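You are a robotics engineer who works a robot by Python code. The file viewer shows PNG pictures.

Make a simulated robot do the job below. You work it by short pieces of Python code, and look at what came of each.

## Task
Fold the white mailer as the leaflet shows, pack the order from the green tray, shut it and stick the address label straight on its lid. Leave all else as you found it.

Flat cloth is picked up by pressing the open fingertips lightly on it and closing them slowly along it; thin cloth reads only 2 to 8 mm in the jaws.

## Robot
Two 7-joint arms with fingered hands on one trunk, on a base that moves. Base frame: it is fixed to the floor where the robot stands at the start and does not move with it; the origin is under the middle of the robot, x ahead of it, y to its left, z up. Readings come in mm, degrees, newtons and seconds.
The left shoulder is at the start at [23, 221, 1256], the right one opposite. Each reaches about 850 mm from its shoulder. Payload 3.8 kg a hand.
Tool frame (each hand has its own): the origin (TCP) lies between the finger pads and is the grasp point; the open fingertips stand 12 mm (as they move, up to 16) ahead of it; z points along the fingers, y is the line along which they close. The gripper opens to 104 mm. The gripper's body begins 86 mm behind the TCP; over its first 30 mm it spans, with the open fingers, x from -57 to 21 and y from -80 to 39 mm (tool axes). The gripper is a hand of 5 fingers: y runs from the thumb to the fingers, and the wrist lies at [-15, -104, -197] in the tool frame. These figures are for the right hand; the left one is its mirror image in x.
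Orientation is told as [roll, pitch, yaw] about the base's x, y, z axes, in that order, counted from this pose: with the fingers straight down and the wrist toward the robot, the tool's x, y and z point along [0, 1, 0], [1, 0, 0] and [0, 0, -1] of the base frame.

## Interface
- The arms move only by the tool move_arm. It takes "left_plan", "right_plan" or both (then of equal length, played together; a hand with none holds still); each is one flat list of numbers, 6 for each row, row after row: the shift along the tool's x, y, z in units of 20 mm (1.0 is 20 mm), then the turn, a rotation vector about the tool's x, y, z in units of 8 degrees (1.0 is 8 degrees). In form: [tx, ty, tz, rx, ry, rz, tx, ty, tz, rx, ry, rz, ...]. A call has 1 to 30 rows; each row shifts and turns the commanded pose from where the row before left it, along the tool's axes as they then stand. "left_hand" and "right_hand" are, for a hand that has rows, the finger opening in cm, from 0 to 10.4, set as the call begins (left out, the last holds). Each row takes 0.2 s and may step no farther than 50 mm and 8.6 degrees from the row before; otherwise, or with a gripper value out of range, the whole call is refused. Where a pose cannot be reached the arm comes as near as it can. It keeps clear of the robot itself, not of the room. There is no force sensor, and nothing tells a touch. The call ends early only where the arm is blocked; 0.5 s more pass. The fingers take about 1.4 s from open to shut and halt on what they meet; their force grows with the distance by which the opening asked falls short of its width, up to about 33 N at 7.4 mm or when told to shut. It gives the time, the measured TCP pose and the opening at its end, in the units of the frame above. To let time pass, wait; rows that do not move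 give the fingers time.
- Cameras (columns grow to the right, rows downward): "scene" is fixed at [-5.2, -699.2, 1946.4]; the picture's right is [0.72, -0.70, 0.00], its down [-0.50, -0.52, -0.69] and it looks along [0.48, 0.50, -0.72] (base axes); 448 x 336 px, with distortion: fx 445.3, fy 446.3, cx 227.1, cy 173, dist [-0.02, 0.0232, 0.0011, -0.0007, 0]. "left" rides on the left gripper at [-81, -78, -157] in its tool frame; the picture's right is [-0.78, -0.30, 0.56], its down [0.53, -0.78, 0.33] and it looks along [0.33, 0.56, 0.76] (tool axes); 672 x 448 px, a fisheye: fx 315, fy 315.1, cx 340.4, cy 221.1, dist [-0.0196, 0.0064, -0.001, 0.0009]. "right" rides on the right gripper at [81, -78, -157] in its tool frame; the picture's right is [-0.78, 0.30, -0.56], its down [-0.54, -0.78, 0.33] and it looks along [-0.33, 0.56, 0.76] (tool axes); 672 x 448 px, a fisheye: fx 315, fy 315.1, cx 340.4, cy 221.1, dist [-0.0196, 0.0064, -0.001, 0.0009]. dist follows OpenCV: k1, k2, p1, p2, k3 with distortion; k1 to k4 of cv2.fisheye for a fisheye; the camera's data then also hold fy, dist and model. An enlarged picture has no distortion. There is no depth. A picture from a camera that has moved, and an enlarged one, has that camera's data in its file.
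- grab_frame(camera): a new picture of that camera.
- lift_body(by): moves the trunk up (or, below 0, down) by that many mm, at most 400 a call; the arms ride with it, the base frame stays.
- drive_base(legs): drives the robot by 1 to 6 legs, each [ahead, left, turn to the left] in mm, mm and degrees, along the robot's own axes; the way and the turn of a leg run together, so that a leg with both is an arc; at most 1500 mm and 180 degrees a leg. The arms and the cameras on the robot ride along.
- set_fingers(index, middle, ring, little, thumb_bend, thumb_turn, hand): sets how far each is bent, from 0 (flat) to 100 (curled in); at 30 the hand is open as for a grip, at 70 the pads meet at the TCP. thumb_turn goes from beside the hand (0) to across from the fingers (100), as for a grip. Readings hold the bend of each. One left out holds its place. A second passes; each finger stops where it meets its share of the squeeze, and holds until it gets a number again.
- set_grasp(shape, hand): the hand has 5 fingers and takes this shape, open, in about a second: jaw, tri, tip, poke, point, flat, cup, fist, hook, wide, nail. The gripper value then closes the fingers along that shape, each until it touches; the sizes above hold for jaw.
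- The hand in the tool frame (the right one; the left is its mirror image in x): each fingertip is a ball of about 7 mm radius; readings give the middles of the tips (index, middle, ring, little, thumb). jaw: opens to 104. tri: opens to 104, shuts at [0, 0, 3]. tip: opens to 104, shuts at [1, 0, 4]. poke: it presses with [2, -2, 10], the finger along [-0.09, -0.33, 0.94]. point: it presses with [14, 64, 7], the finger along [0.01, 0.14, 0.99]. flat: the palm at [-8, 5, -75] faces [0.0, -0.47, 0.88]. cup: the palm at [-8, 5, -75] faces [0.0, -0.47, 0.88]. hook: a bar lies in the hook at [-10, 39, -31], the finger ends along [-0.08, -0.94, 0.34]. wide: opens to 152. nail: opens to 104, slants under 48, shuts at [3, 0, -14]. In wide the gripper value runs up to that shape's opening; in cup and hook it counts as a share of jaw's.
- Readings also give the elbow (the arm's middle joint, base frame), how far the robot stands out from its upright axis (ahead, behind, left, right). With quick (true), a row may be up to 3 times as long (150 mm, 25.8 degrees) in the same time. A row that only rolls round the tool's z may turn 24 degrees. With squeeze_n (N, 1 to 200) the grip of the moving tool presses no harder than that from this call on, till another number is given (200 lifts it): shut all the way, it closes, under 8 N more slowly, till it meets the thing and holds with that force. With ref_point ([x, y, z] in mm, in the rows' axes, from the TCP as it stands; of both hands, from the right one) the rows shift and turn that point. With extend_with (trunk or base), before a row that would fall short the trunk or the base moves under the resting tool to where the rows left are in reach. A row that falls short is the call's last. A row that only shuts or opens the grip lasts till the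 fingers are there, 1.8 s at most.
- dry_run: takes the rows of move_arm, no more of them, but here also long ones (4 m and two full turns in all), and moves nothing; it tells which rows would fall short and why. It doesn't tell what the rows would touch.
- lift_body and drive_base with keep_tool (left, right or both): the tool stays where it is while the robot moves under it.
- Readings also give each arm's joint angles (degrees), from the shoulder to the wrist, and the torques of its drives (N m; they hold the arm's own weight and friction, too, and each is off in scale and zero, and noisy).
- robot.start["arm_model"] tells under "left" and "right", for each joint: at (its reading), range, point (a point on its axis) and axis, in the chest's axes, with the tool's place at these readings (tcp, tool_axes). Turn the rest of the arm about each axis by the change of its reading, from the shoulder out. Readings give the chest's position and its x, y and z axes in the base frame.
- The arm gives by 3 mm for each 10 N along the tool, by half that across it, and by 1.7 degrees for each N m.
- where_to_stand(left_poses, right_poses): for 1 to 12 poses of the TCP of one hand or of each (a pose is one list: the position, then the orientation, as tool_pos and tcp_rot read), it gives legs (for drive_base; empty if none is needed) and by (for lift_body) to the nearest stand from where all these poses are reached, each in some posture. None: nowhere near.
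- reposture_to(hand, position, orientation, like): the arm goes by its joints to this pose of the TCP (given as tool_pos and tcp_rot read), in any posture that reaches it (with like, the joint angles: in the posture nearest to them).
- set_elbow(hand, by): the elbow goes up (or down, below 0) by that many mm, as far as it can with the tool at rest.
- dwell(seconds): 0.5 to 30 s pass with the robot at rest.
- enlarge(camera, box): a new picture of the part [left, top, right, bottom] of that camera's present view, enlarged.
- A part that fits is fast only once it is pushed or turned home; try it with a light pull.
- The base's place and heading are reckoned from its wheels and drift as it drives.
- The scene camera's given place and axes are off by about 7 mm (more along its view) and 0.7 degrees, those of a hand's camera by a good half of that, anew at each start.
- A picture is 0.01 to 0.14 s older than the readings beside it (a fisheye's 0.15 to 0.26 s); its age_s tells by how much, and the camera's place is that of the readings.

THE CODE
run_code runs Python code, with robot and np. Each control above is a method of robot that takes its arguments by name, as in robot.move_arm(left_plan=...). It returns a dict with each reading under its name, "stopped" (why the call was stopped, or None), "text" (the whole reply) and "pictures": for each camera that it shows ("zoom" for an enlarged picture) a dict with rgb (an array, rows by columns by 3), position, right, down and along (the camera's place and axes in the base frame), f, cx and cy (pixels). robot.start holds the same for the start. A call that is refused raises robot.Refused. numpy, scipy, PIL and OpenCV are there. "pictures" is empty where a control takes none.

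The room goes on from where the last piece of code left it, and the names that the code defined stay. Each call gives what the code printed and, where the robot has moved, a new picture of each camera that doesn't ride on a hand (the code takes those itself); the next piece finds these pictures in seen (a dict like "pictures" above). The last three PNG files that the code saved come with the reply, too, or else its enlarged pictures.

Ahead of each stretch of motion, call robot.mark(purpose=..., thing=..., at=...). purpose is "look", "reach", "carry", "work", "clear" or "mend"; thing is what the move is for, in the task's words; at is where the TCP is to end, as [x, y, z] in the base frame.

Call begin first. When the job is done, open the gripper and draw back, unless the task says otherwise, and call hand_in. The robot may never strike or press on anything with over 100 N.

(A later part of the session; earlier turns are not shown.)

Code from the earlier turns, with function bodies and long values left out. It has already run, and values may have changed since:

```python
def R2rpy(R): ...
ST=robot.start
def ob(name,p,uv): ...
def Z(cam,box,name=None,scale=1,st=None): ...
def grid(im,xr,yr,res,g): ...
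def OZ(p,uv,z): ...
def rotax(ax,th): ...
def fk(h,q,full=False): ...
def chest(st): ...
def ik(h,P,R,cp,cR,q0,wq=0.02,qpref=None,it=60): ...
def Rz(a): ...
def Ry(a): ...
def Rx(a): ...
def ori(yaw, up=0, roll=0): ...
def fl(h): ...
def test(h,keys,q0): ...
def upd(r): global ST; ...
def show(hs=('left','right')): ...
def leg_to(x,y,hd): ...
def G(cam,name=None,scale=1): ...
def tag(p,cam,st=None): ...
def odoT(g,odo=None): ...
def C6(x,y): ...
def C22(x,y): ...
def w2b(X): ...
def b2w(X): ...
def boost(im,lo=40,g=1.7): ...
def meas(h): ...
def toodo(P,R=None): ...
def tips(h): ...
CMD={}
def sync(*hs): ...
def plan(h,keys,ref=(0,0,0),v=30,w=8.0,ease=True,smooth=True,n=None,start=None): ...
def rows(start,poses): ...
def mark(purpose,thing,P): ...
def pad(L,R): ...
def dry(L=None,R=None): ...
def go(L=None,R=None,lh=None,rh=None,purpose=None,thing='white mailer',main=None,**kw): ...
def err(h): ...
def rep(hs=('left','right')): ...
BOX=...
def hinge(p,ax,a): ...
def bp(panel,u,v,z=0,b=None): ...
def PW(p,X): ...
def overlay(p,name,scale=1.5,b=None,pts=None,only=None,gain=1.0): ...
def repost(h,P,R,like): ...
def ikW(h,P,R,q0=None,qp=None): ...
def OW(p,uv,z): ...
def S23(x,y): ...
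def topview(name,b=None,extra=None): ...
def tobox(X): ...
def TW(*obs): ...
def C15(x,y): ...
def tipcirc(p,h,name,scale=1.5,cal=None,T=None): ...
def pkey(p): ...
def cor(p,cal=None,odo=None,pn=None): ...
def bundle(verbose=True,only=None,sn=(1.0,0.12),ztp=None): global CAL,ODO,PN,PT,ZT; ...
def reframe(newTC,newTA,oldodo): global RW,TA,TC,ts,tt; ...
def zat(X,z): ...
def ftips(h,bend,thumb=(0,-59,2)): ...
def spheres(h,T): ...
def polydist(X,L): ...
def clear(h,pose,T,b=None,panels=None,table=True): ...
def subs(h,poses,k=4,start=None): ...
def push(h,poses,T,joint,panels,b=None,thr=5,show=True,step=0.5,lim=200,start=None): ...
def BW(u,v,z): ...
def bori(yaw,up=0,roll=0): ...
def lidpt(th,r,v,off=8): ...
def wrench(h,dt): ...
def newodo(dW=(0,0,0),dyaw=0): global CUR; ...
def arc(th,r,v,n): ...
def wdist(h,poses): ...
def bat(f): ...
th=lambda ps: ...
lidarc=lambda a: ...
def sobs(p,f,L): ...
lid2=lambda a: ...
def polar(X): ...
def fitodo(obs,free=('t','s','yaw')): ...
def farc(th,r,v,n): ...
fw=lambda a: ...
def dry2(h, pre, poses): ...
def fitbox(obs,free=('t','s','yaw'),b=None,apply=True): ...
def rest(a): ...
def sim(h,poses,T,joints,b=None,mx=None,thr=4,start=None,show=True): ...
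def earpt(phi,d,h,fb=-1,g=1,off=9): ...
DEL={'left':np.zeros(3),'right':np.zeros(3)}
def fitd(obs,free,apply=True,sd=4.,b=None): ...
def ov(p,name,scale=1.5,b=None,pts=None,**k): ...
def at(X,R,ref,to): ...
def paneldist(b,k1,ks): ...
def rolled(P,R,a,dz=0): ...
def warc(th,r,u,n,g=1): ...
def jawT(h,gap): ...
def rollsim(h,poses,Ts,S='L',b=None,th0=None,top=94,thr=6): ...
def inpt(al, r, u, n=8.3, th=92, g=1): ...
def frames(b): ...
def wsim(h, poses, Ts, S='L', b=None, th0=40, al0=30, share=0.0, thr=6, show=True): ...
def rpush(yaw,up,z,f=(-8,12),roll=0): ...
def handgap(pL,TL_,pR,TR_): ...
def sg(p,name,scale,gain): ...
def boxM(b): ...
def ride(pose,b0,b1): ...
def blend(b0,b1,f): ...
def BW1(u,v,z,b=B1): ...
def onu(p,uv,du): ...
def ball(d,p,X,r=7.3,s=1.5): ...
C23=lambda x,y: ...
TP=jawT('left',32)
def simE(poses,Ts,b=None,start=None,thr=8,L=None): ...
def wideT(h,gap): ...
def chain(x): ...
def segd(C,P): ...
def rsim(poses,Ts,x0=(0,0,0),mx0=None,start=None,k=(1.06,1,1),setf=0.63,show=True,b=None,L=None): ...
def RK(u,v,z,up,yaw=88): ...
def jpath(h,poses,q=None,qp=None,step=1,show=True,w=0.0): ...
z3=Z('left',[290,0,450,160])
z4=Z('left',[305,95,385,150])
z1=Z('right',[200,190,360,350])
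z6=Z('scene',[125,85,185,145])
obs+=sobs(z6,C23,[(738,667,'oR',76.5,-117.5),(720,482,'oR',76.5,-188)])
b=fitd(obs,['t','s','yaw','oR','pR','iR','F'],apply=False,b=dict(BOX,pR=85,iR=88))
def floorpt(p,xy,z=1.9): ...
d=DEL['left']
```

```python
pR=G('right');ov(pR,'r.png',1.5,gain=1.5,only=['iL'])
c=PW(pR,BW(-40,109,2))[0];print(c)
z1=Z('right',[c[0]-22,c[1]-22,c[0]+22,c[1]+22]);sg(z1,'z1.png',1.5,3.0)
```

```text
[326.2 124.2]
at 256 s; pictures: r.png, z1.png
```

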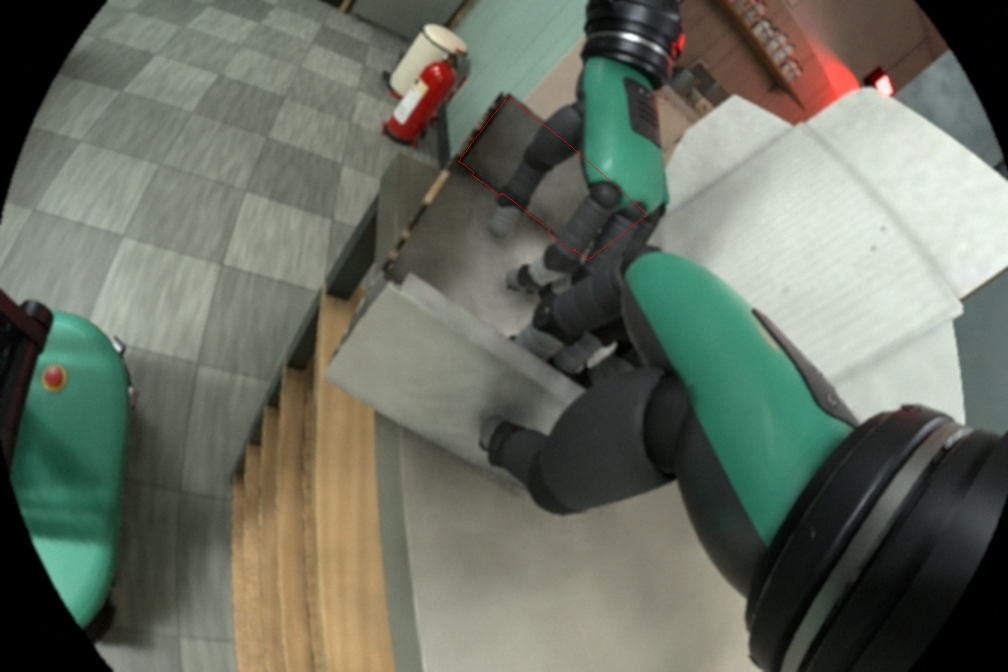

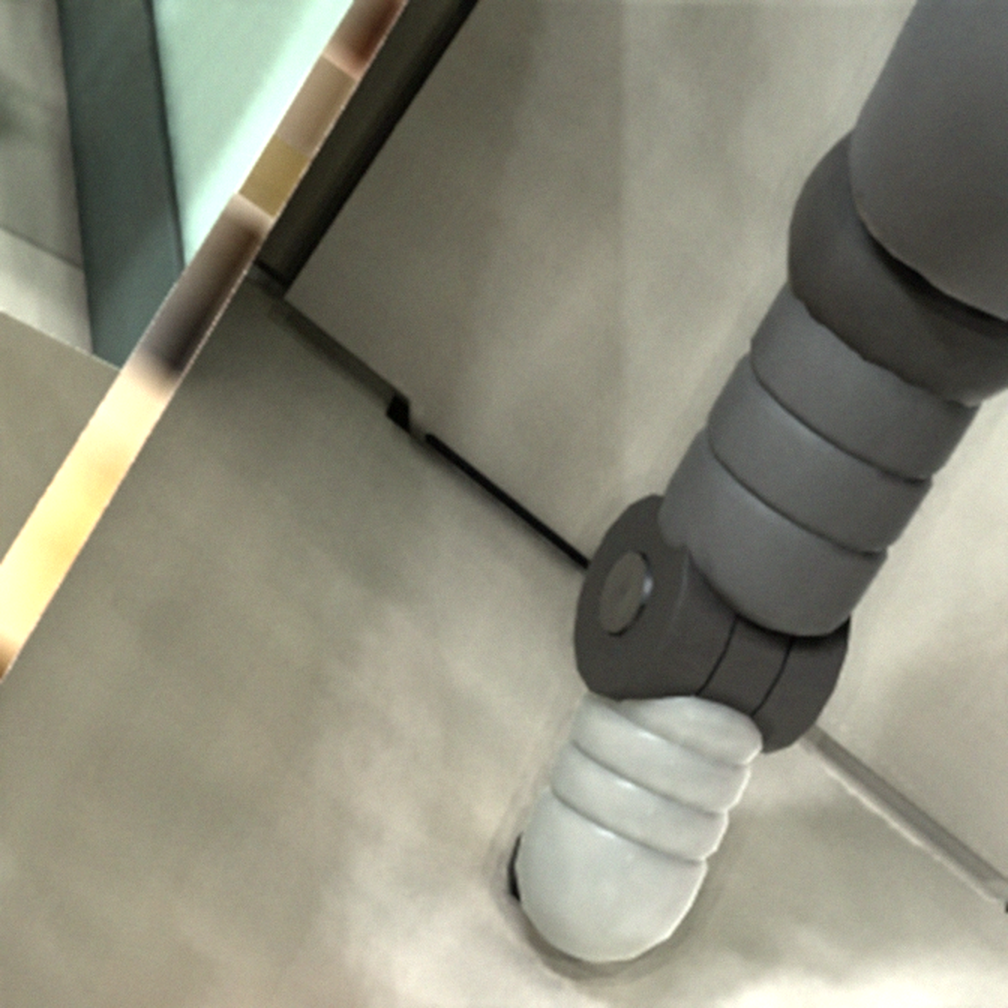

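```python
TH=np.array(ST['right_fingertips'][4])
Pth=CMD['right'][0]+CMD['right'][1]@TH+[0,0,2.5]
W4=plan('right',[(Pth,bori(89,-21))],TH,w=2.7,ease=False)
print(clear('right',W4[-1],jawT('right',10),None,['pR','oR']))
W4+= [W4[-1]]*2
go(None,W4,purpose='work',thing='white mailer: right inner panel, tabs into the slots')
rep(['right']);print(np.round(tobox(tips('right')),1))
z4=Z('left',[305,90,425,150]);sg(z4,'z4.png',1.5,2.6)
z3=Z('left',[290,0,450,160]);sg(z3,'z3.png',1.5,2.0)
```

```text
{'pR': (-3.8, 'little', [30, -199, 2]), 'oR': (0.5, 'thumb', [-12, -152, -9]), 'table': (30.8, 'thumb')}
t 257.0 stopped None chest [208.8, 615.5, 1259.1]
right W [  22.9 -215.3   40.6] [  0.3 -20.6  67.3] err [ 0.7 -2.2 -4.7] [-0.3  0.4  0.8] gap 10.2 bend [66.0, 67.0, 65.0, 64.0, 67.0, 100.0]
   q [29.2, 50.5, -46.4, 99.9, 96.2, -39.9, -52.8] tq [15.67, 3.9, 9.63, 5.46, 0.92, 1.87, 0.18]
   tipsW [[22.6, -201.4, 40.6], [38.4, -207.6, 43.2], [53.0, -213.2, 45.4], [67.5, -220.8, 56.8], [21.1, -220.6, 37.4]]
[[ -16.  -103.4   40.6]
 [   1.  -103.2   43.2]
 [  16.6 -102.8   45.4]
 [  32.9 -104.3   56.8]
 [ -10.1 -121.8   37.4]]
at 257 s; pictures: scene, z4.png, z3.png
```

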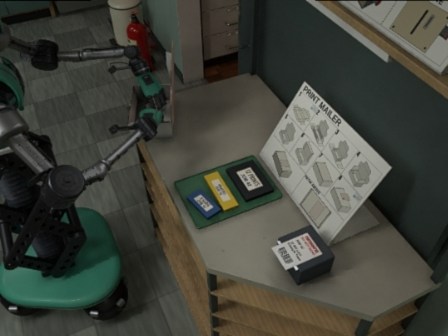

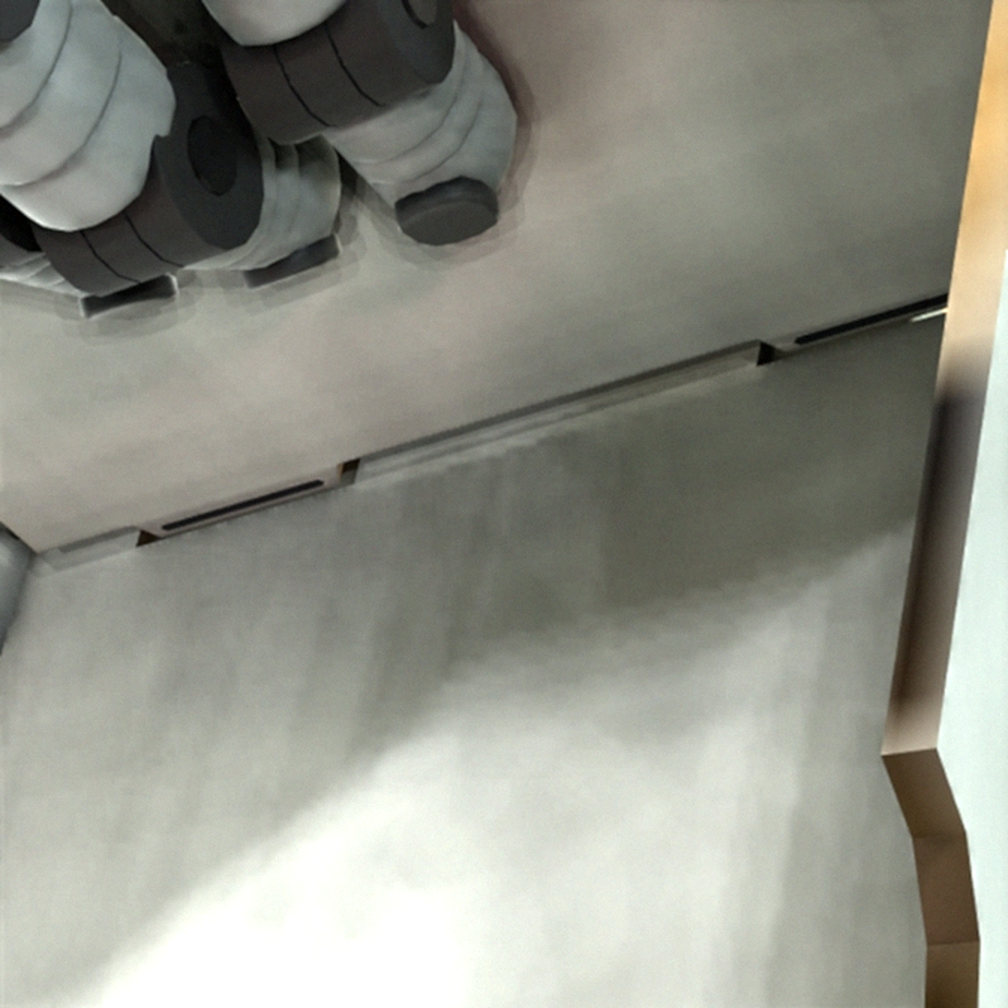

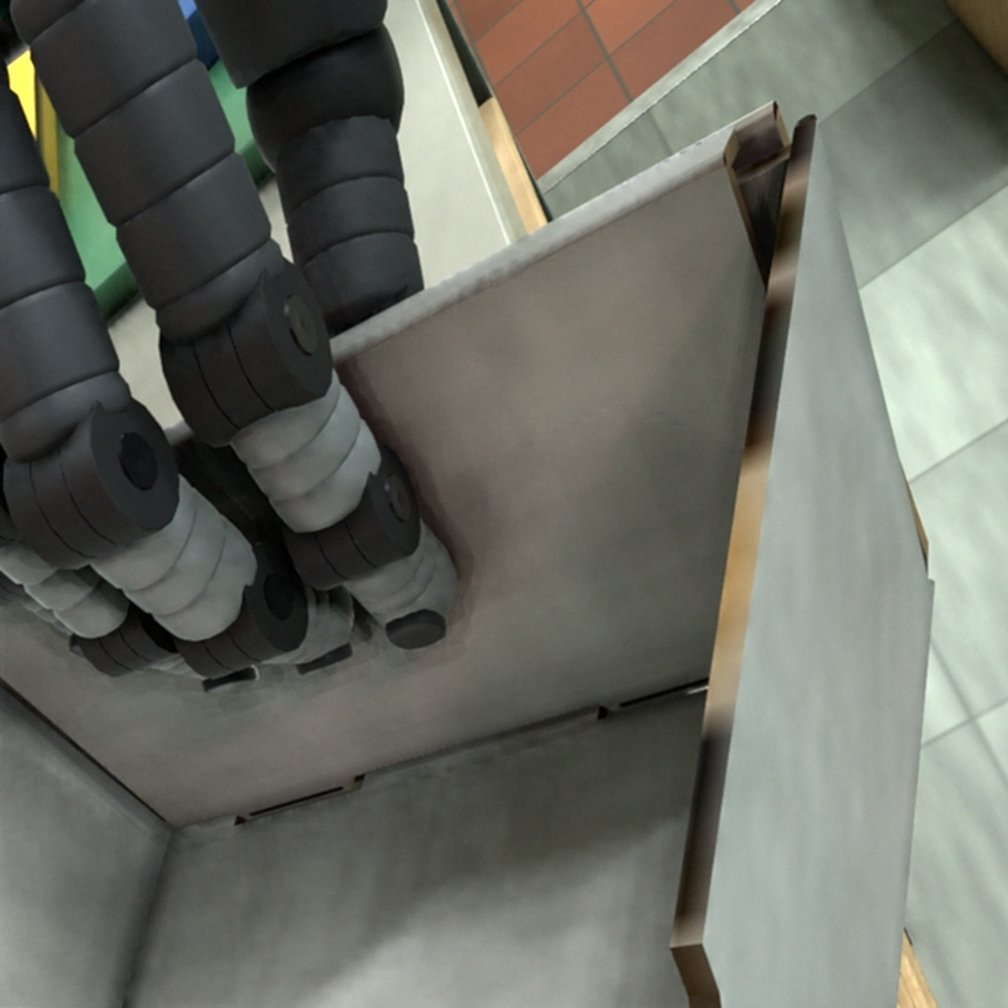

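```python
TH=np.array(ST['right_fingertips'][4])
Pth=CMD['right'][0]+CMD['right'][1]@TH+[0,0,-8]
W5=plan('right',[(Pth,bori(89,-8))],TH,w=4.4,ease=False)
go(None,W5,purpose='work',thing='white mailer: right inner panel, tabs into the slots')
rep(['right'])
z4=Z('left',[305,90,425,150]);sg(z4,'z4a.png',1.5,2.6)
W6=plan('right',[(BW(-11,-112,44),bori(89,-4))],(0,0,0),w=2,v=3,ease=False)
go(None,W6,rh=3.2,purpose='clear',thing='white mailer: right side wall')
rep(['right']);print(np.round(tobox(tips('right')),1))
z4=Z('left',[305,90,425,150]);sg(z4,'z4.png',1.5,2.6)
z3=Z('left',[290,0,450,160]);sg(z3,'z3.png',1.5,2.0)
```

```text
t 258.2 stopped None chest [205.8, 614.5, 1259.8]
right W [  22.3 -214.1   41.1] [-0.3 -8.6 67. ] err [-0.1 -1.6  5.1] [ 0.4 -0.5  0.3] gap 10.2 bend [67.0, 68.0, 66.0, 67.0, 67.0, 100.0]
   q [38.2, 48.6, -52.9, 100.8, 80.4, -48.2, -35.0] tq [11.27, 4.38, 4.62, 2.21, -0.5, 0.96, 0.2]
   tipsW [[21.3, -201.7, 38.9], [37.5, -206.5, 40.6], [53.2, -213.0, 43.4], [66.3, -219.5, 55.1], [19.5, -220.6, 38.7]]
t 259.9 stopped None chest [208.4, 614.5, 1258.5]
right W [  23.  -210.8   42. ] [-0.1 -4.2 66.7] err [-1.3 -0.2 -2. ] [ 0.1 -0.2  0.1] gap 33.4 bend [58.0, 58.0, 58.0, 58.0, 57.0, 100.0]
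   q [41.1, 47.0, -54.6, 101.0, 75.8, -52.6, -29.3] tq [12.61, 3.13, 6.09, 4.43, 0.22, 0.59, 0.1]
   tipsW [[26.5, -186.9, 39.6], [41.6, -193.8, 40.4], [57.7, -200.4, 43.4], [72.0, -205.6, 56.2], [13.2, -232.7, 37.4]]
[[ -17.9  -88.5   39.6]
 [  -1.3  -89.2   40.4]
 [  16.1  -89.2   43.4]
 [  31.3  -88.5   56.2]
 [ -12.8 -136.    37.4]]
at 260 s; pictures: scene, z4a.png, z4.png, z3.png
```

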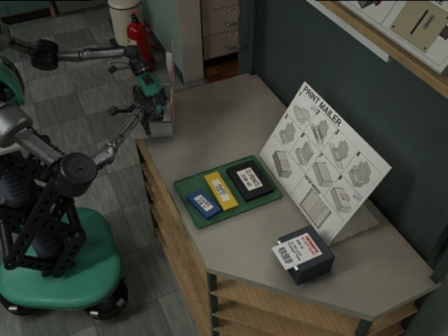

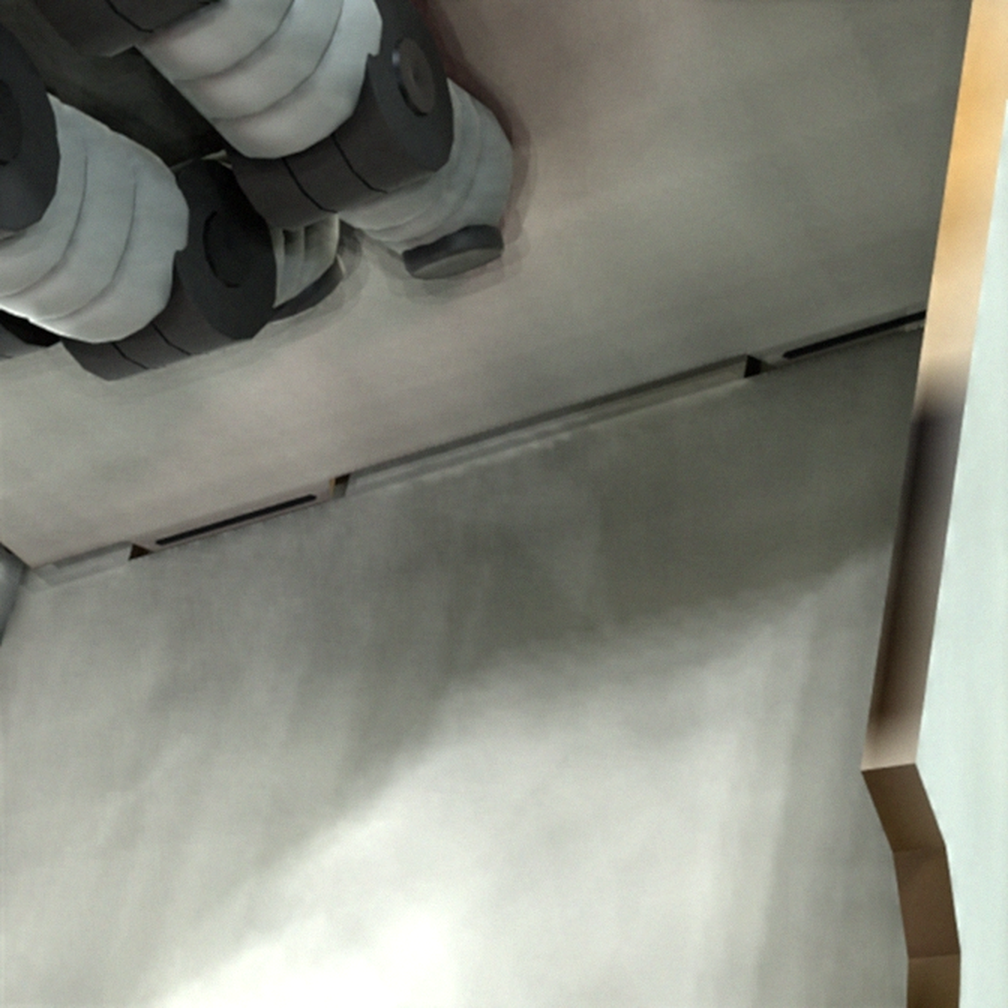

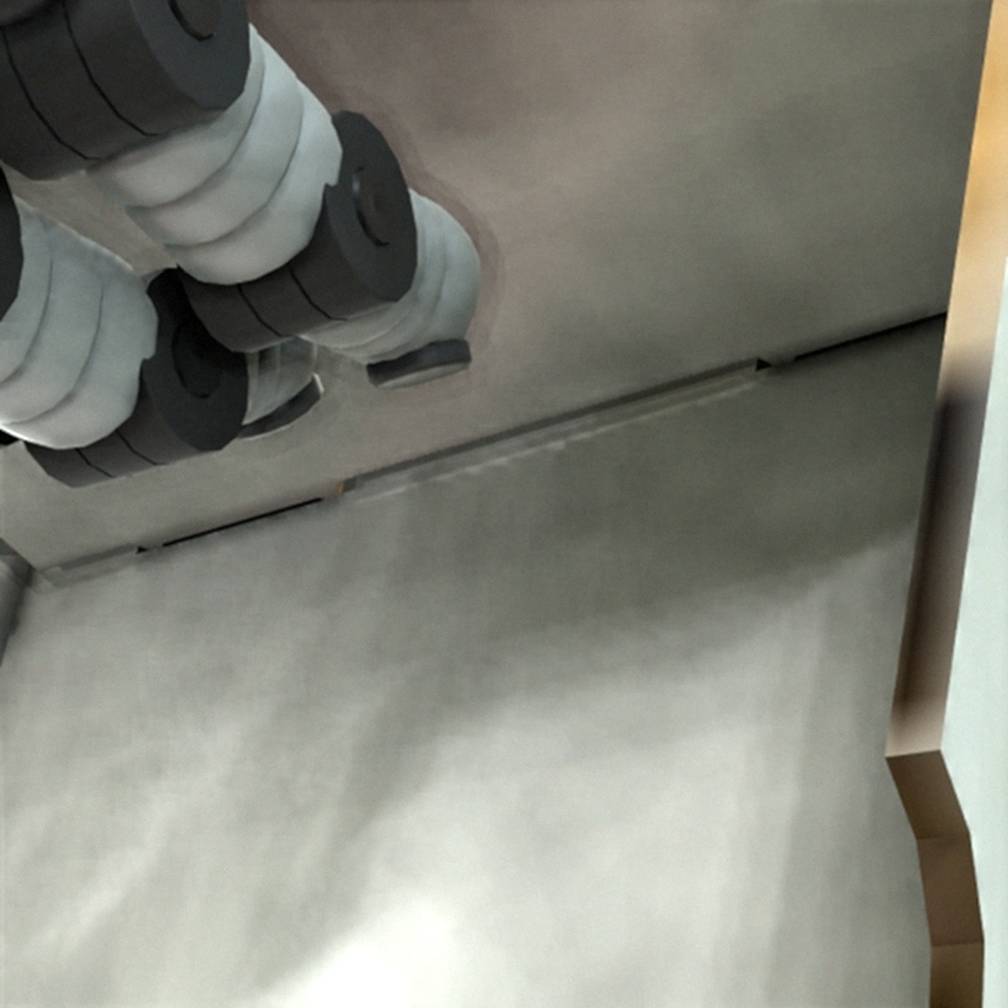

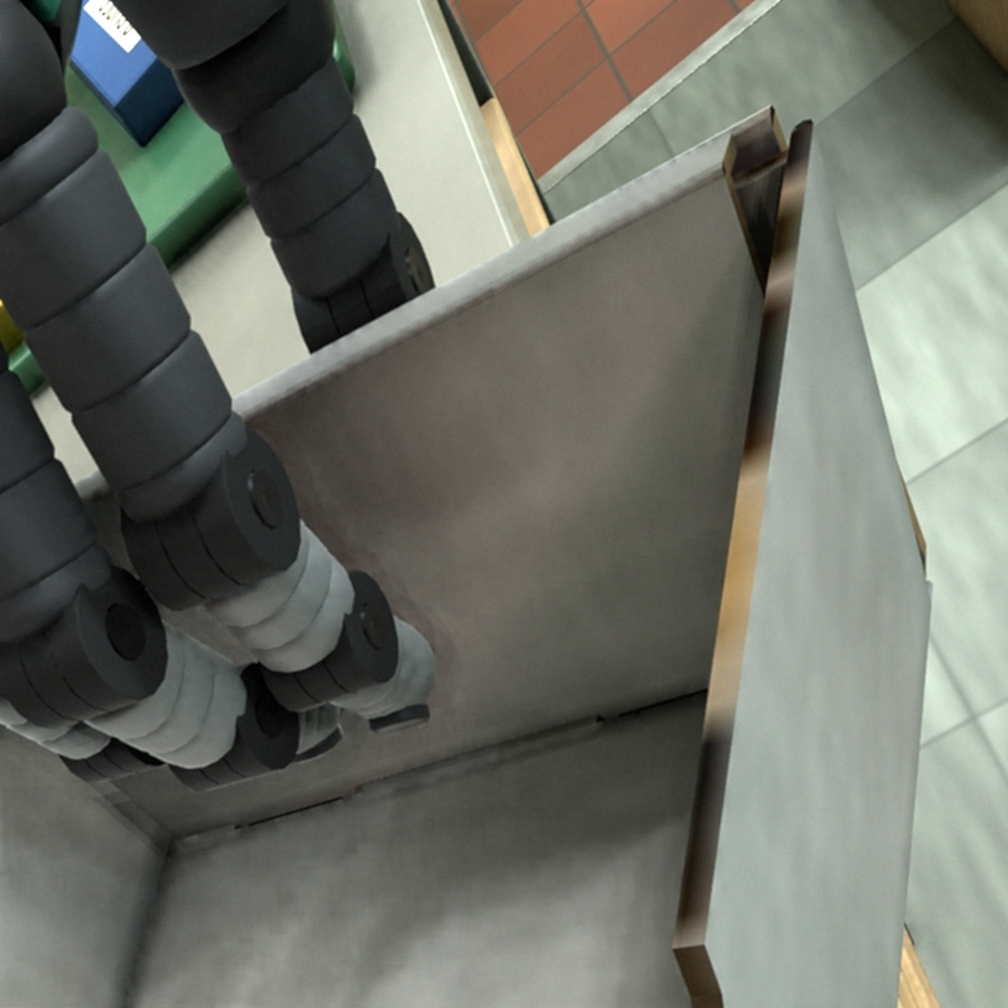

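```python
z6=Z('scene',[110,60,210,180]);z1=Z('right',[200,190,360,350])
ov(z6,'z6.png',2.3);ov(z1,'z1.png',1.5,gain=2.0);ov(z3,'z3.png',1.5,gain=2.0)
print({k:ST[k] for k in ST if 'stand' in k or 'robot' in k})
print(tobox(CMD['left'][0]),tobox(CMD['right'][0]))
```

```text
{'robot x, y, heading': [227.1, 608.7, -18.0], 'stands out': [578.0, 326.0, 373.0, 498.0]}
[-15.7  34.6   4.5] [ -10.9 -111.3   44. ]
at 260 s; pictures: z6.png, z1.png, z3.png
```

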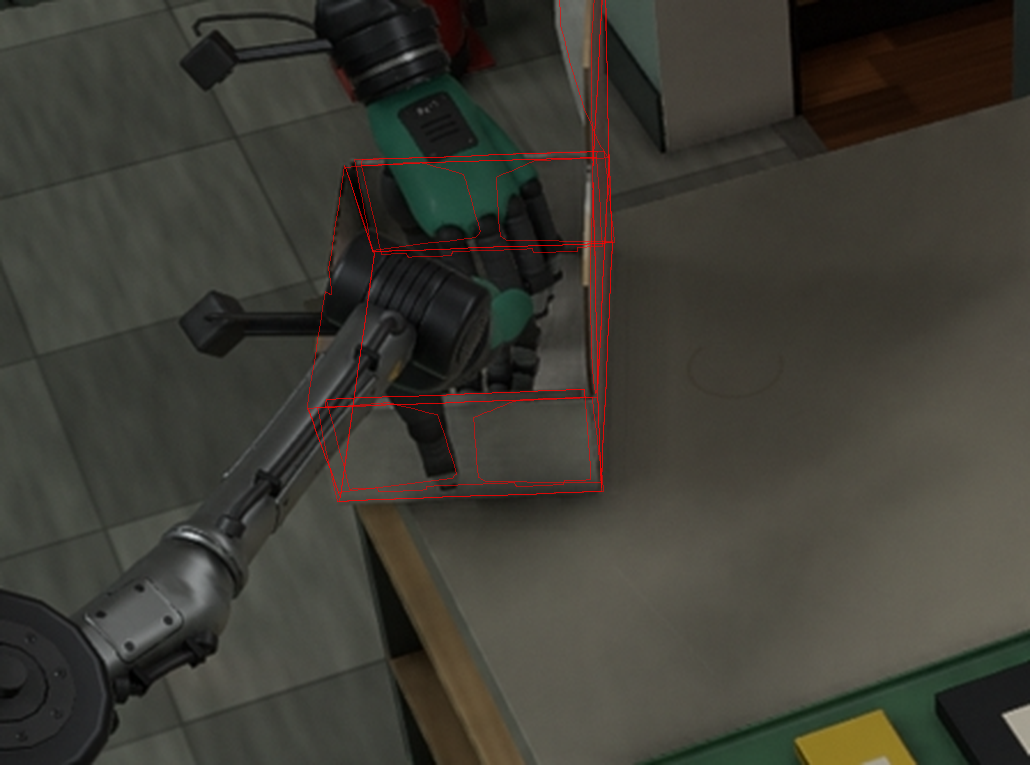

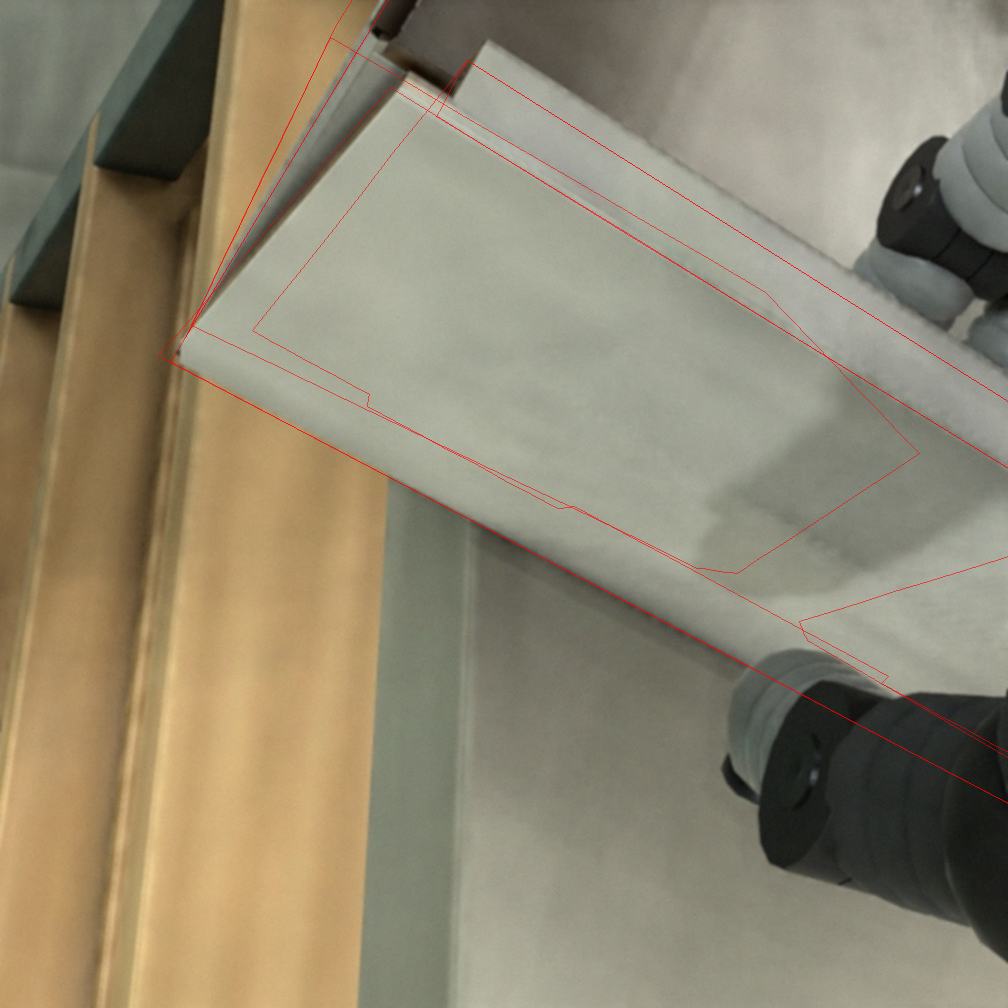

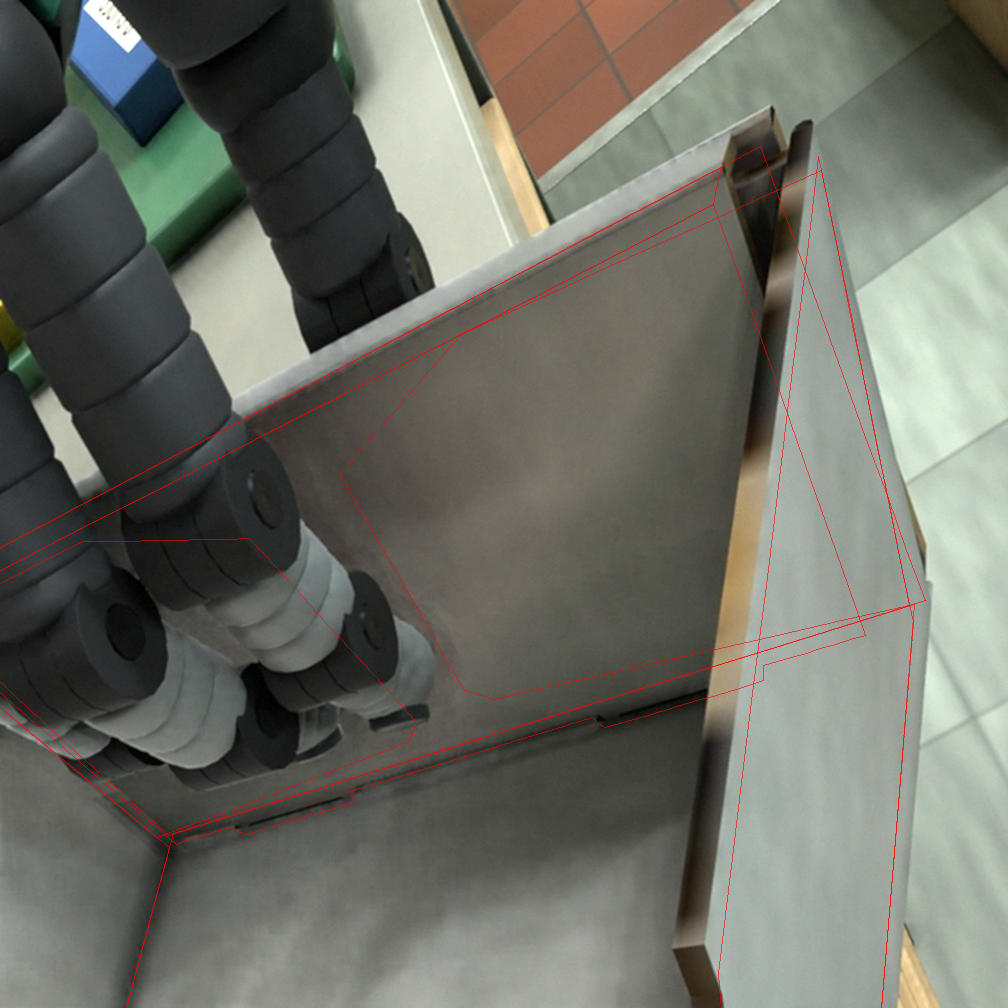

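```python
BOX.update(F=87,t=75.5)
b0=dict(BOX);b1=dict(BOX,t=112,s=-245,yaw=0)
L0=(CMD['left'][0]+[0,0,4.5],CMD['left'][1]);R0_=(BW(-10,-112.5,43),bori(90,-4))
N=10;fs=(1-np.cos(np.pi*np.arange(1,N+1)/N))/2*0.6+0.4*np.arange(1,N+1)/N
Lp=[ride(L0,b0,blend(b0,b1,f)) for f in fs];Rp=[ride(R0_,b0,blend(b0,b1,f)) for f in fs]
r=dry([L0]+Lp,[R0_]+Rp);print(wdist('left',Lp),wdist('right',Rp))
if 'every row' in r['text']:
    mark('reach','white mailer',R0_[0])
    go(None,[R0_]*3,rh=0.4,squeeze_n=10)
    print(ST['right_finger_gap'])
    go([L0]+Lp,[R0_]+Rp,purpose='carry',thing='white mailer',main='right')
    BOX.update(b1);rep()
    z6=Z('scene',[120,50,240,190]);ov(z6,'z6.png',2.3)
    pR=G('right');ov(pR,'r.png',1.5);pL=G('left');ov(pL,'l.png',1.5)
```

```text
dry 11 rows: every row is in reach
left fingertips at the last pose, as now bent (base frame): [[703.0, 328.0, 858.0], [719.0, 332.0, 857.0], [735.0, 337.0, 861.0], [749.0, 339.0, 873.0], [697.0, 375.0, 856.0]]
right fingertips at the last pose, as now bent (base frame): [[663.0, 234.0, 889.0], [679.0, 229.0, 889.0], [696.0, 224.0, 893.0], [710.0, 219.0, 905.0], [654.0, 188.0, 887.0]]
[532 532 533 534 536 538 542 546 549 551] [449 458 471 486 504 522 539 555 567 575]
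9.2
t 263.8 stopped None chest [208.8, 615.5, 1258.1]
left W [  96.6 -211.6   16.9] [  0.1  -2.6 -56.9] err [-0.8 -1.7  7.9] [-0.  -0.1  0. ] gap 31.1 bend [58.0, 58.0, 58.0, 58.0, 59.0, 100.0]
   q [42.5, 1.3, -45.0, 67.6, 40.4, -59.0, -19.8] tq [6.68, -0.8, 0.2, 1.0, -0.26, -0.43, -0.1]
   tipsW [[104.5, -234.3, 14.4], [118.6, -225.5, 14.3], [133.2, -215.9, 18.5], [145.0, -208.7, 30.2], [85.2, -191.9, 13.2]]
right W [ 101.  -355.1   40.9] [ 0.2 -4.5 90.2] err [-1.   1.8 -2.1] [0.5 0.2 0.3] gap 8.1 bend [69.0, 69.0, 68.0, 70.0, 66.0, 100.0]
   q [54.2, 38.1, -48.5, 55.9, 99.1, -81.1, -86.7] tq [16.99, 7.71, 4.95, 2.44, -0.45, 0.48, 0.1]
   tipsW [[95.5, -345.1, 37.4], [111.8, -345.8, 37.4], [127.7, -344.8, 41.4], [144.6, -346.7, 53.5], [99.7, -366.0, 38.9]]
at 264 s; pictures: scene, z6.png, r.png, l.png
```

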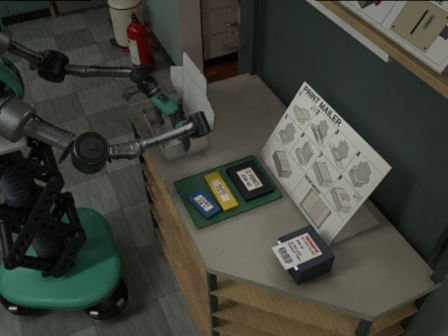

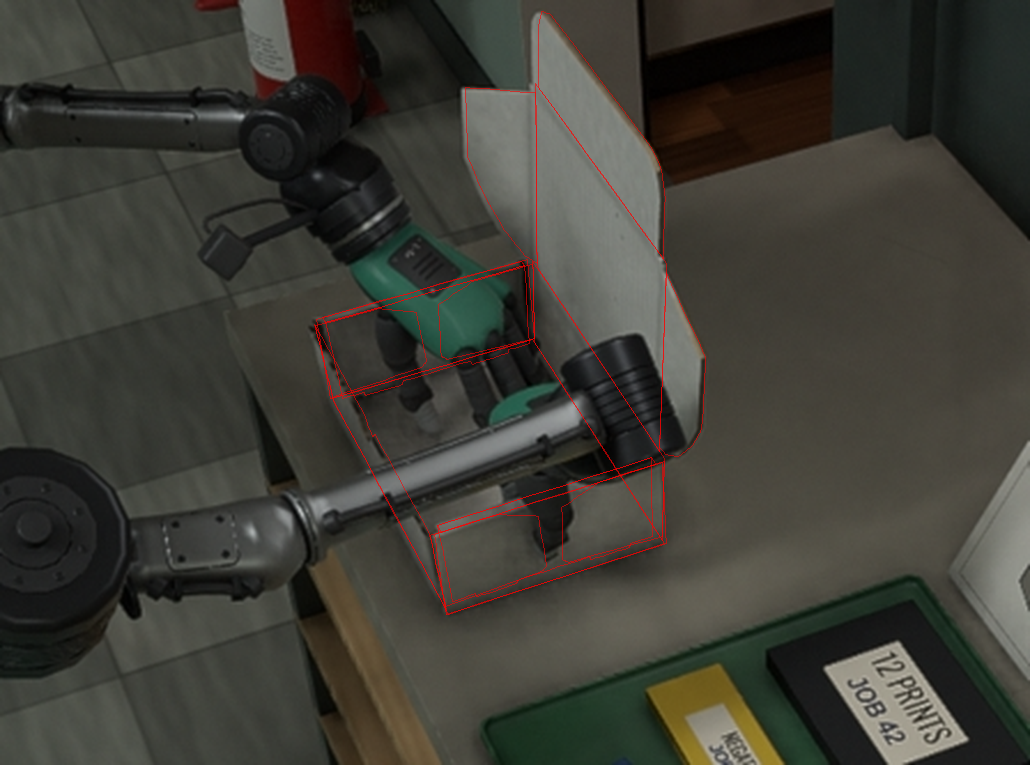

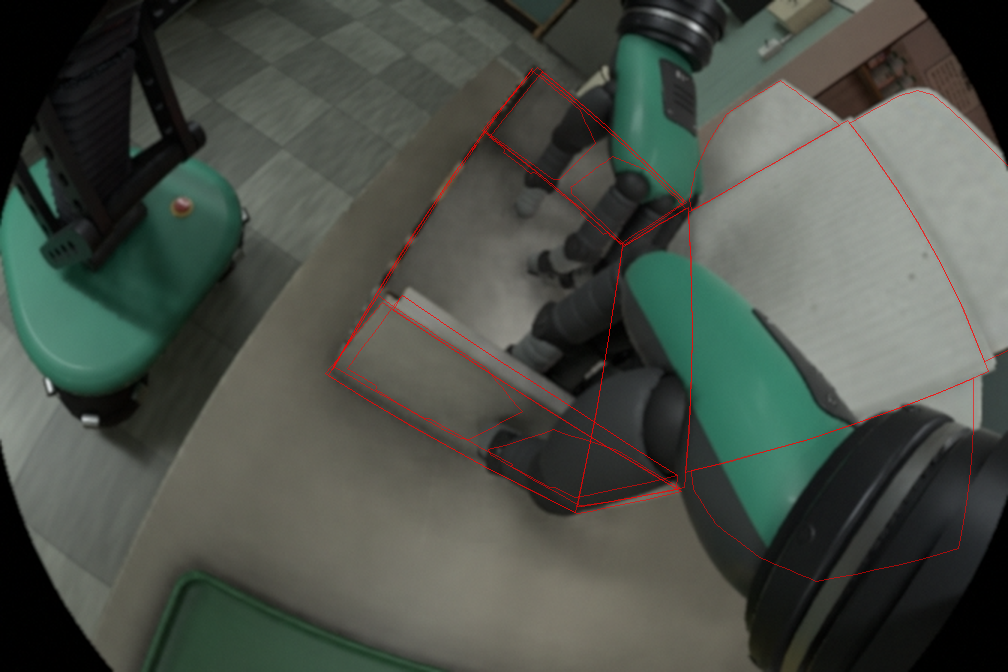

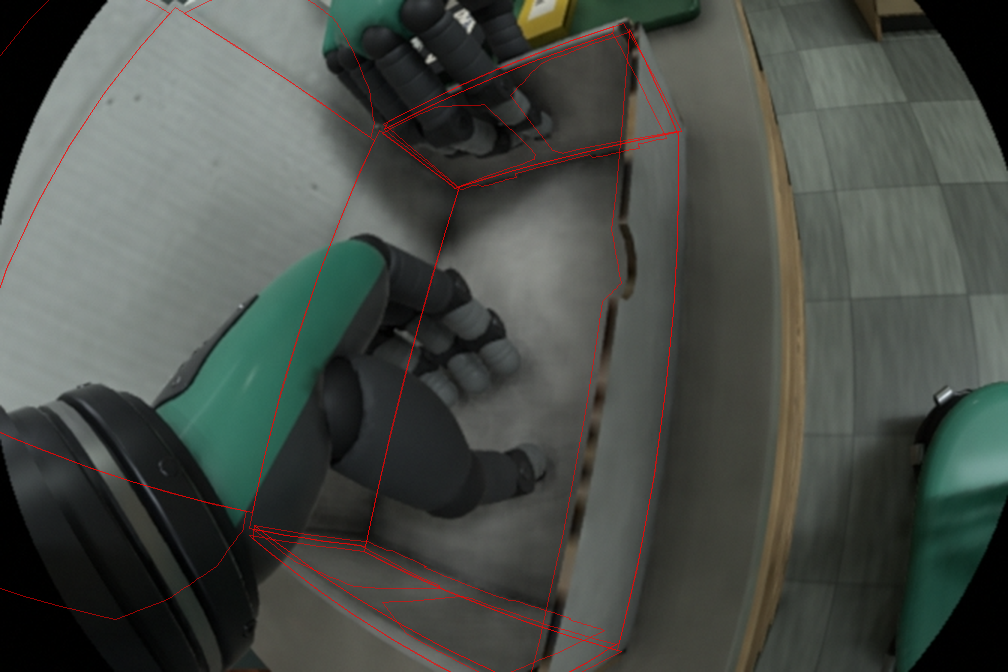

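```python
print({k:np.round(b2w(np.array(v,float))).tolist() for k,v in PT.items()})
def wingpt(g,w,d,r,b=None,off=7.6):
    b=dict(b or BOX);S='L' if g>0 else 'R';b['w'+S]=w
    return bp('w'+S,145+r,g*(106+d),-off/0.994,b=b)
for w in (0,20,40,55): print(w,np.round(tobox(wingpt(-1,w,48,75)),1))
```

```text
{'prints lab1': [275.0, -522.0, 20.0], 'prints lab2': [274.0, -613.0, 20.0], 'prints lab3': [223.0, -613.0, 19.0], 'prints lab4': [224.0, -522.0, 19.0], 'prints c1': [300.0, -493.0, 18.0], 'prints c2': [299.0, -642.0, 19.0], 'prints c4': [199.0, -493.0, 18.0], 'neg1': [169.0, -487.0, 14.0], 'neg2': [170.0, -647.0, 14.0], 'neg3': [120.0, -647.0, 14.0], 'neg4': [121.0, -487.0, 13.0], 'sl1': [87.0, -534.0, 16.0], 'sl2': [113.0, -641.0, 15.0], 'sl3': [61.0, -653.0, 15.0], 'sl4': [35.0, -546.0, 15.0], 'blank': [167.0, -424.0, 1.0], 'leaf': [338.0, -469.0, 5.0], 'lidwing': [381.0, -414.0, 2.0], 'L1': [276.0, -865.0, 76.0], 'L2': [275.0, -941.0, 76.0], 'L3': [162.0, -941.0, 75.0], 'L4': [162.0, -865.0, 75.0], 'leafTR': [490.0, -890.0, 266.0], 'spot': [189.0, -783.0, -0.0], 'spot2': [59.0, -770.0, -0.0], 'tabc': [-3.0, -802.0, -0.0], 'fa1': [374.0, -772.0, 66.0], 'fa2': [373.0, -807.0, 67.0], 'fa3': [348.0, -807.0, 22.0], 'fa4': [347.0, -772.0, 23.0], 'stand': [531.0, -890.0, 3.0], 'wRf': [42.0, -369.0, 2.0], 'eFR1': [20.0, -276.0, 1.0], 'eBR': [250.0, -377.0, 2.0], 'sLf': [216.0, -41.0, 2.0], 'sLb': [288.0, -73.0, 2.0], 'sRf': [129.0, -243.0, 2.0], 'sRb': [200.0, -275.0, 2.0], 'wLf': [246.0, 102.0, 5.0], 'eFL1': [165.0, 58.0, 3.0], 'wLb': [372.0, 49.0, 5.0], 'cFL': [183.0, -24.0, 2.0], 'tabFL': [0.0, -1.0, -0.0], 'tabBL': [546.0, 2.0, -0.0], 'sLf2': [101.0, 18.0, 2.0], 'sLb2': [175.0, -8.0, 2.0], 'sRf2': [28.0, -189.0, 2.0], 'wLf2': [123.0, 167.0, 4.0], 'wLb2': [251.0, 123.0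, 2.0], 'lwL2': [397.0, -29.0, 1.0], 'eBL2': [278.0, 33.0, 2.0], 'eFR2': [-77.0, -230.0, -3.0]}
0 [  92.  -153.1  145. ]
20 [  75.3 -152.8  146.3]
40 [  59.7 -146.8  147.4]
55 [  49.8 -139.   148.1]
at 264 s; pictures: none, as the robot has not moved
```

```python
T70=jawT('right',70);IX70=T70[0].copy()
K1=plan('right',[(BW(-10,-116,66),bori(90,-4)),(BW(-8,-128,98),bori(80,-4))],(0,0,0),v=25,ease=False)
keys=[(BW(45,-178,132),bori(48,-6)),(BW(92,-196,148),bori(16,-8)),(BW(104,-172,150),bori(8,-8)),(BW(96,-156,148),bori(8,-8))]
K2=plan('right',keys,IX70,v=30,w=8,start=K1[-1])
K3=plan('right',[(wingpt(-1,w,49,77),bori(8,-8)) for w in (15,30,45,55)],IX70,v=12,start=K2[-1],ease=False)
K4=plan('right',[(BW(58,-152,150),None),(BW(64,-200,152),bori(4,-6))],IX70,v=22,start=K3[-1],ease=False)
b=dict(BOX,wR=0)
for i,ps in enumerate(K1+K2):
    c=clear('right',ps,T70,b);print(i,{k:v[:2] for k,v in c.items() if v[0]<14},handgap(CMD['left'],TP,ps,T70)[0])
b=push('right',K3,T70,'wR',['wR'],b=b,start=K2[-1],thr=10)
b=push('right',K4,T70,'wR',['wR'],b=dict(b,wR=33),start=K3[-1],thr=10)
dry(None,K1+K2+K3+K4)
```

```text
0 {} 55
1 {} 67
2 {} 81
3 {} 96
4 {} 123
5 {'wR': (9.4, 'little')} 150
6 {} 172
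7 {'wR': (13.9, 'middle')} 186
8 {} 196
9 {} 205
10 {} 212
11 {} 208
12 {'wR': (0.8, 'index')} 177
13 {'wR': (-7.2, 'index')} 163
0 28.0 {'wR': (0.3, 'index', [273, -157, -8])}
1 37.0 {'wR': (0.3, 'index', [272, -160, -8])}
2 45.0 {'wR': (0.3, 'index', [273, -164, -7])}
3 54.5 {'wR': (0.3, 'index', [268, -161, -10])}
4 63.5 {'wR': (0.1, 'index', [268, -163, -10])}
0 58.5 {}
1 58.5 {}
2 58.5 {}
dry 22 rows: every row is in reach
right fingertips at the last pose, as now bent (base frame): [[672.0, 112.0, 996.0], [668.0, 95.0, 996.0], [664.0, 80.0, 1000.0], [658.0, 65.0, 1012.0], [651.0, 112.0, 996.0]]
at 264 s; pictures: scene
```

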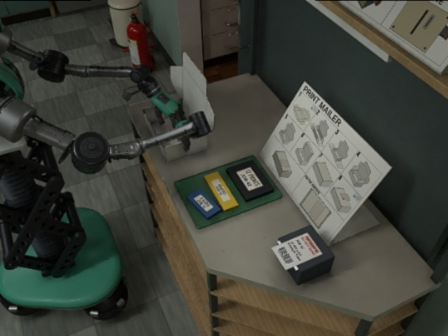

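```python
keys=[(BW(42,-180,134),bori(50,2)),(BW(90,-198,156),bori(18,14)),(BW(104,-174,158),bori(8,18)),(BW(97,-156,156),bori(8,18))]
K2=plan('right',keys,IX70,v=30,w=8,start=K1[-1])
K3=plan('right',[(wingpt(-1,w,49,85),bori(8,18)) for w in (15,30,45,55)],IX70,v=13,start=K2[-1],ease=False)
K4=plan('right',[(BW(58,-154,157),None),(BW(62,-200,158),bori(4,12))],IX70,v=22,start=K3[-1],ease=False)
b=dict(BOX,wR=0)
for i,ps in enumerate(K1+K2):
    c=clear('right',ps,T70,b);print(i,{k:v[:2] for k,v in c.items() if v[0]<14},end='; ')
b=push('right',K3,T70,'wR',['wR'],b=b,start=K2[-1],thr=10)
r=dry(None,K1+K2+K3+K4)
```

```text
0 {}; 1 {}; 2 {}; 3 {}; 4 {}; 5 {'wR': (10.5, 'little')}; 6 {'wR': (12.1, 'ring')}; 7 {'wR': (11.8, 'middle')}; 8 {'wR': (9.7, 'middle')}; 9 {'wR': (10.5, 'index')}; 10 {'wR': (10.5, 'index')}; 11 {}; 12 {}; 13 {'wR': (9.4, 'index')}; 14 {'wR': (3.1, 'index')}; 0 11.5 {'wR': (0.3, 'index', [228, -153, -8])}
1 26.0 {'wR': (0.0, 'index', [227, -153, -8])}
2 41.0 {'wR': (0.2, 'index', [227, -153, -8])}
3 56.0 {'wR': (0.3, 'index', [227, -153, -8])}
dry 22 rows: every row is in reach
right fingertips at the last pose, as now bent (base frame): [[671.0, 113.0, 1012.0], [666.0, 96.0, 1012.0], [664.0, 80.0, 1016.0], [662.0, 64.0, 1028.0], [651.0, 113.0, 1018.0]]
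at 264 s; pictures: scene
```

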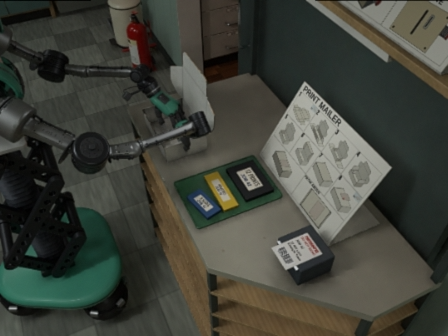

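```python
K0=[(CMD['right'][0]+[0,0,0.5],CMD['right'][1]),(CMD['right'][0]+[0,0,6],CMD['right'][1])]
go(None,K0+K1+K2,rh=7.0,squeeze_n=15,purpose='reach',thing="white mailer: lid's right wing")
go(None,K3,purpose='work',thing="white mailer: lid's right wing")
print(np.round(tobox(tips('right')),1))
z6=Z('scene',[120,40,240,180]);ov(z6,'z6.png',2.3,b=dict(BOX,wR=55))
pR=G('right');ov(pR,'r.png',1.5,b=dict(BOX,wR=55))
```

```text
[[  51.1 -142.1  156.7]
 [  53.2 -158.7  156.5]
 [  56.3 -175.7  159.4]
 [  63.3 -189.8  172.7]
 [ -28.5 -160.   184.5]]
at 271 s; pictures: scene, z6.png, r.png
```

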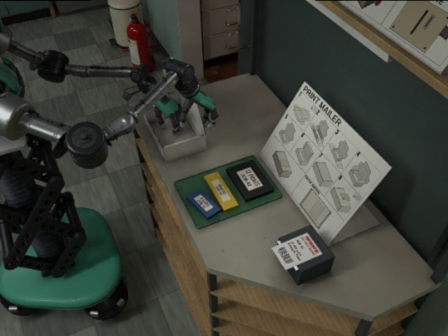

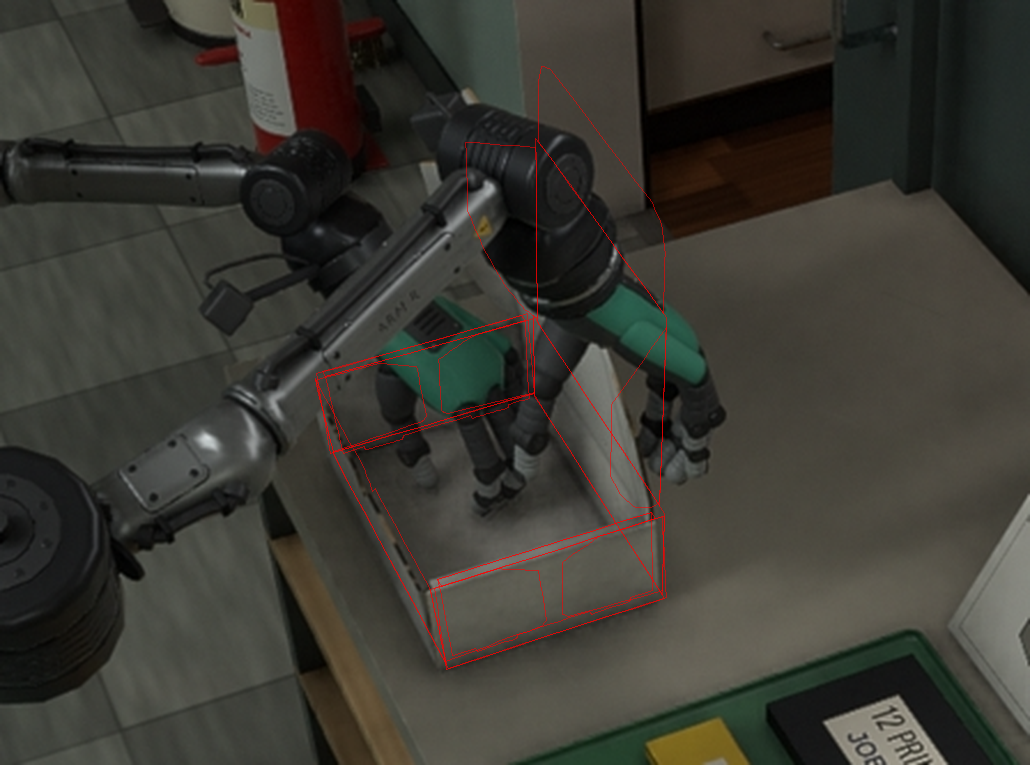

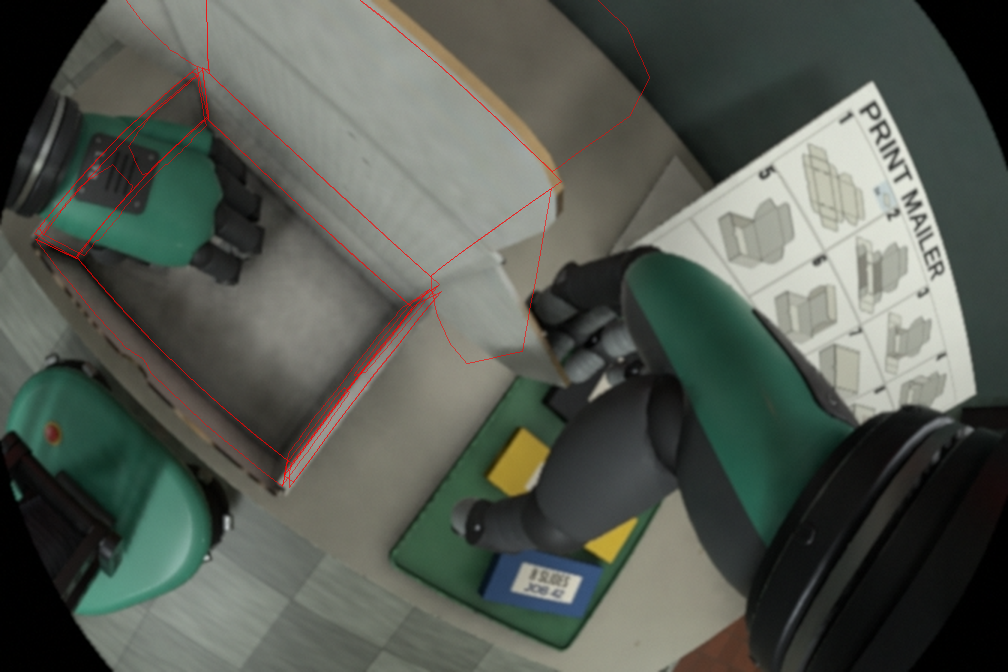

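```python
z1=Z('right',[230,60,430,280]);sg(z1,'z1.png',1.5,1.5)
pL=G('left');sg(pL,'l.png',1.5,1.4)
z2=Z('right',[20,0,260,200]);sg(z2,'z2.png',1.5,1.5)
```

```text
at 271 s; pictures: z1.png, l.png, z2.png
```

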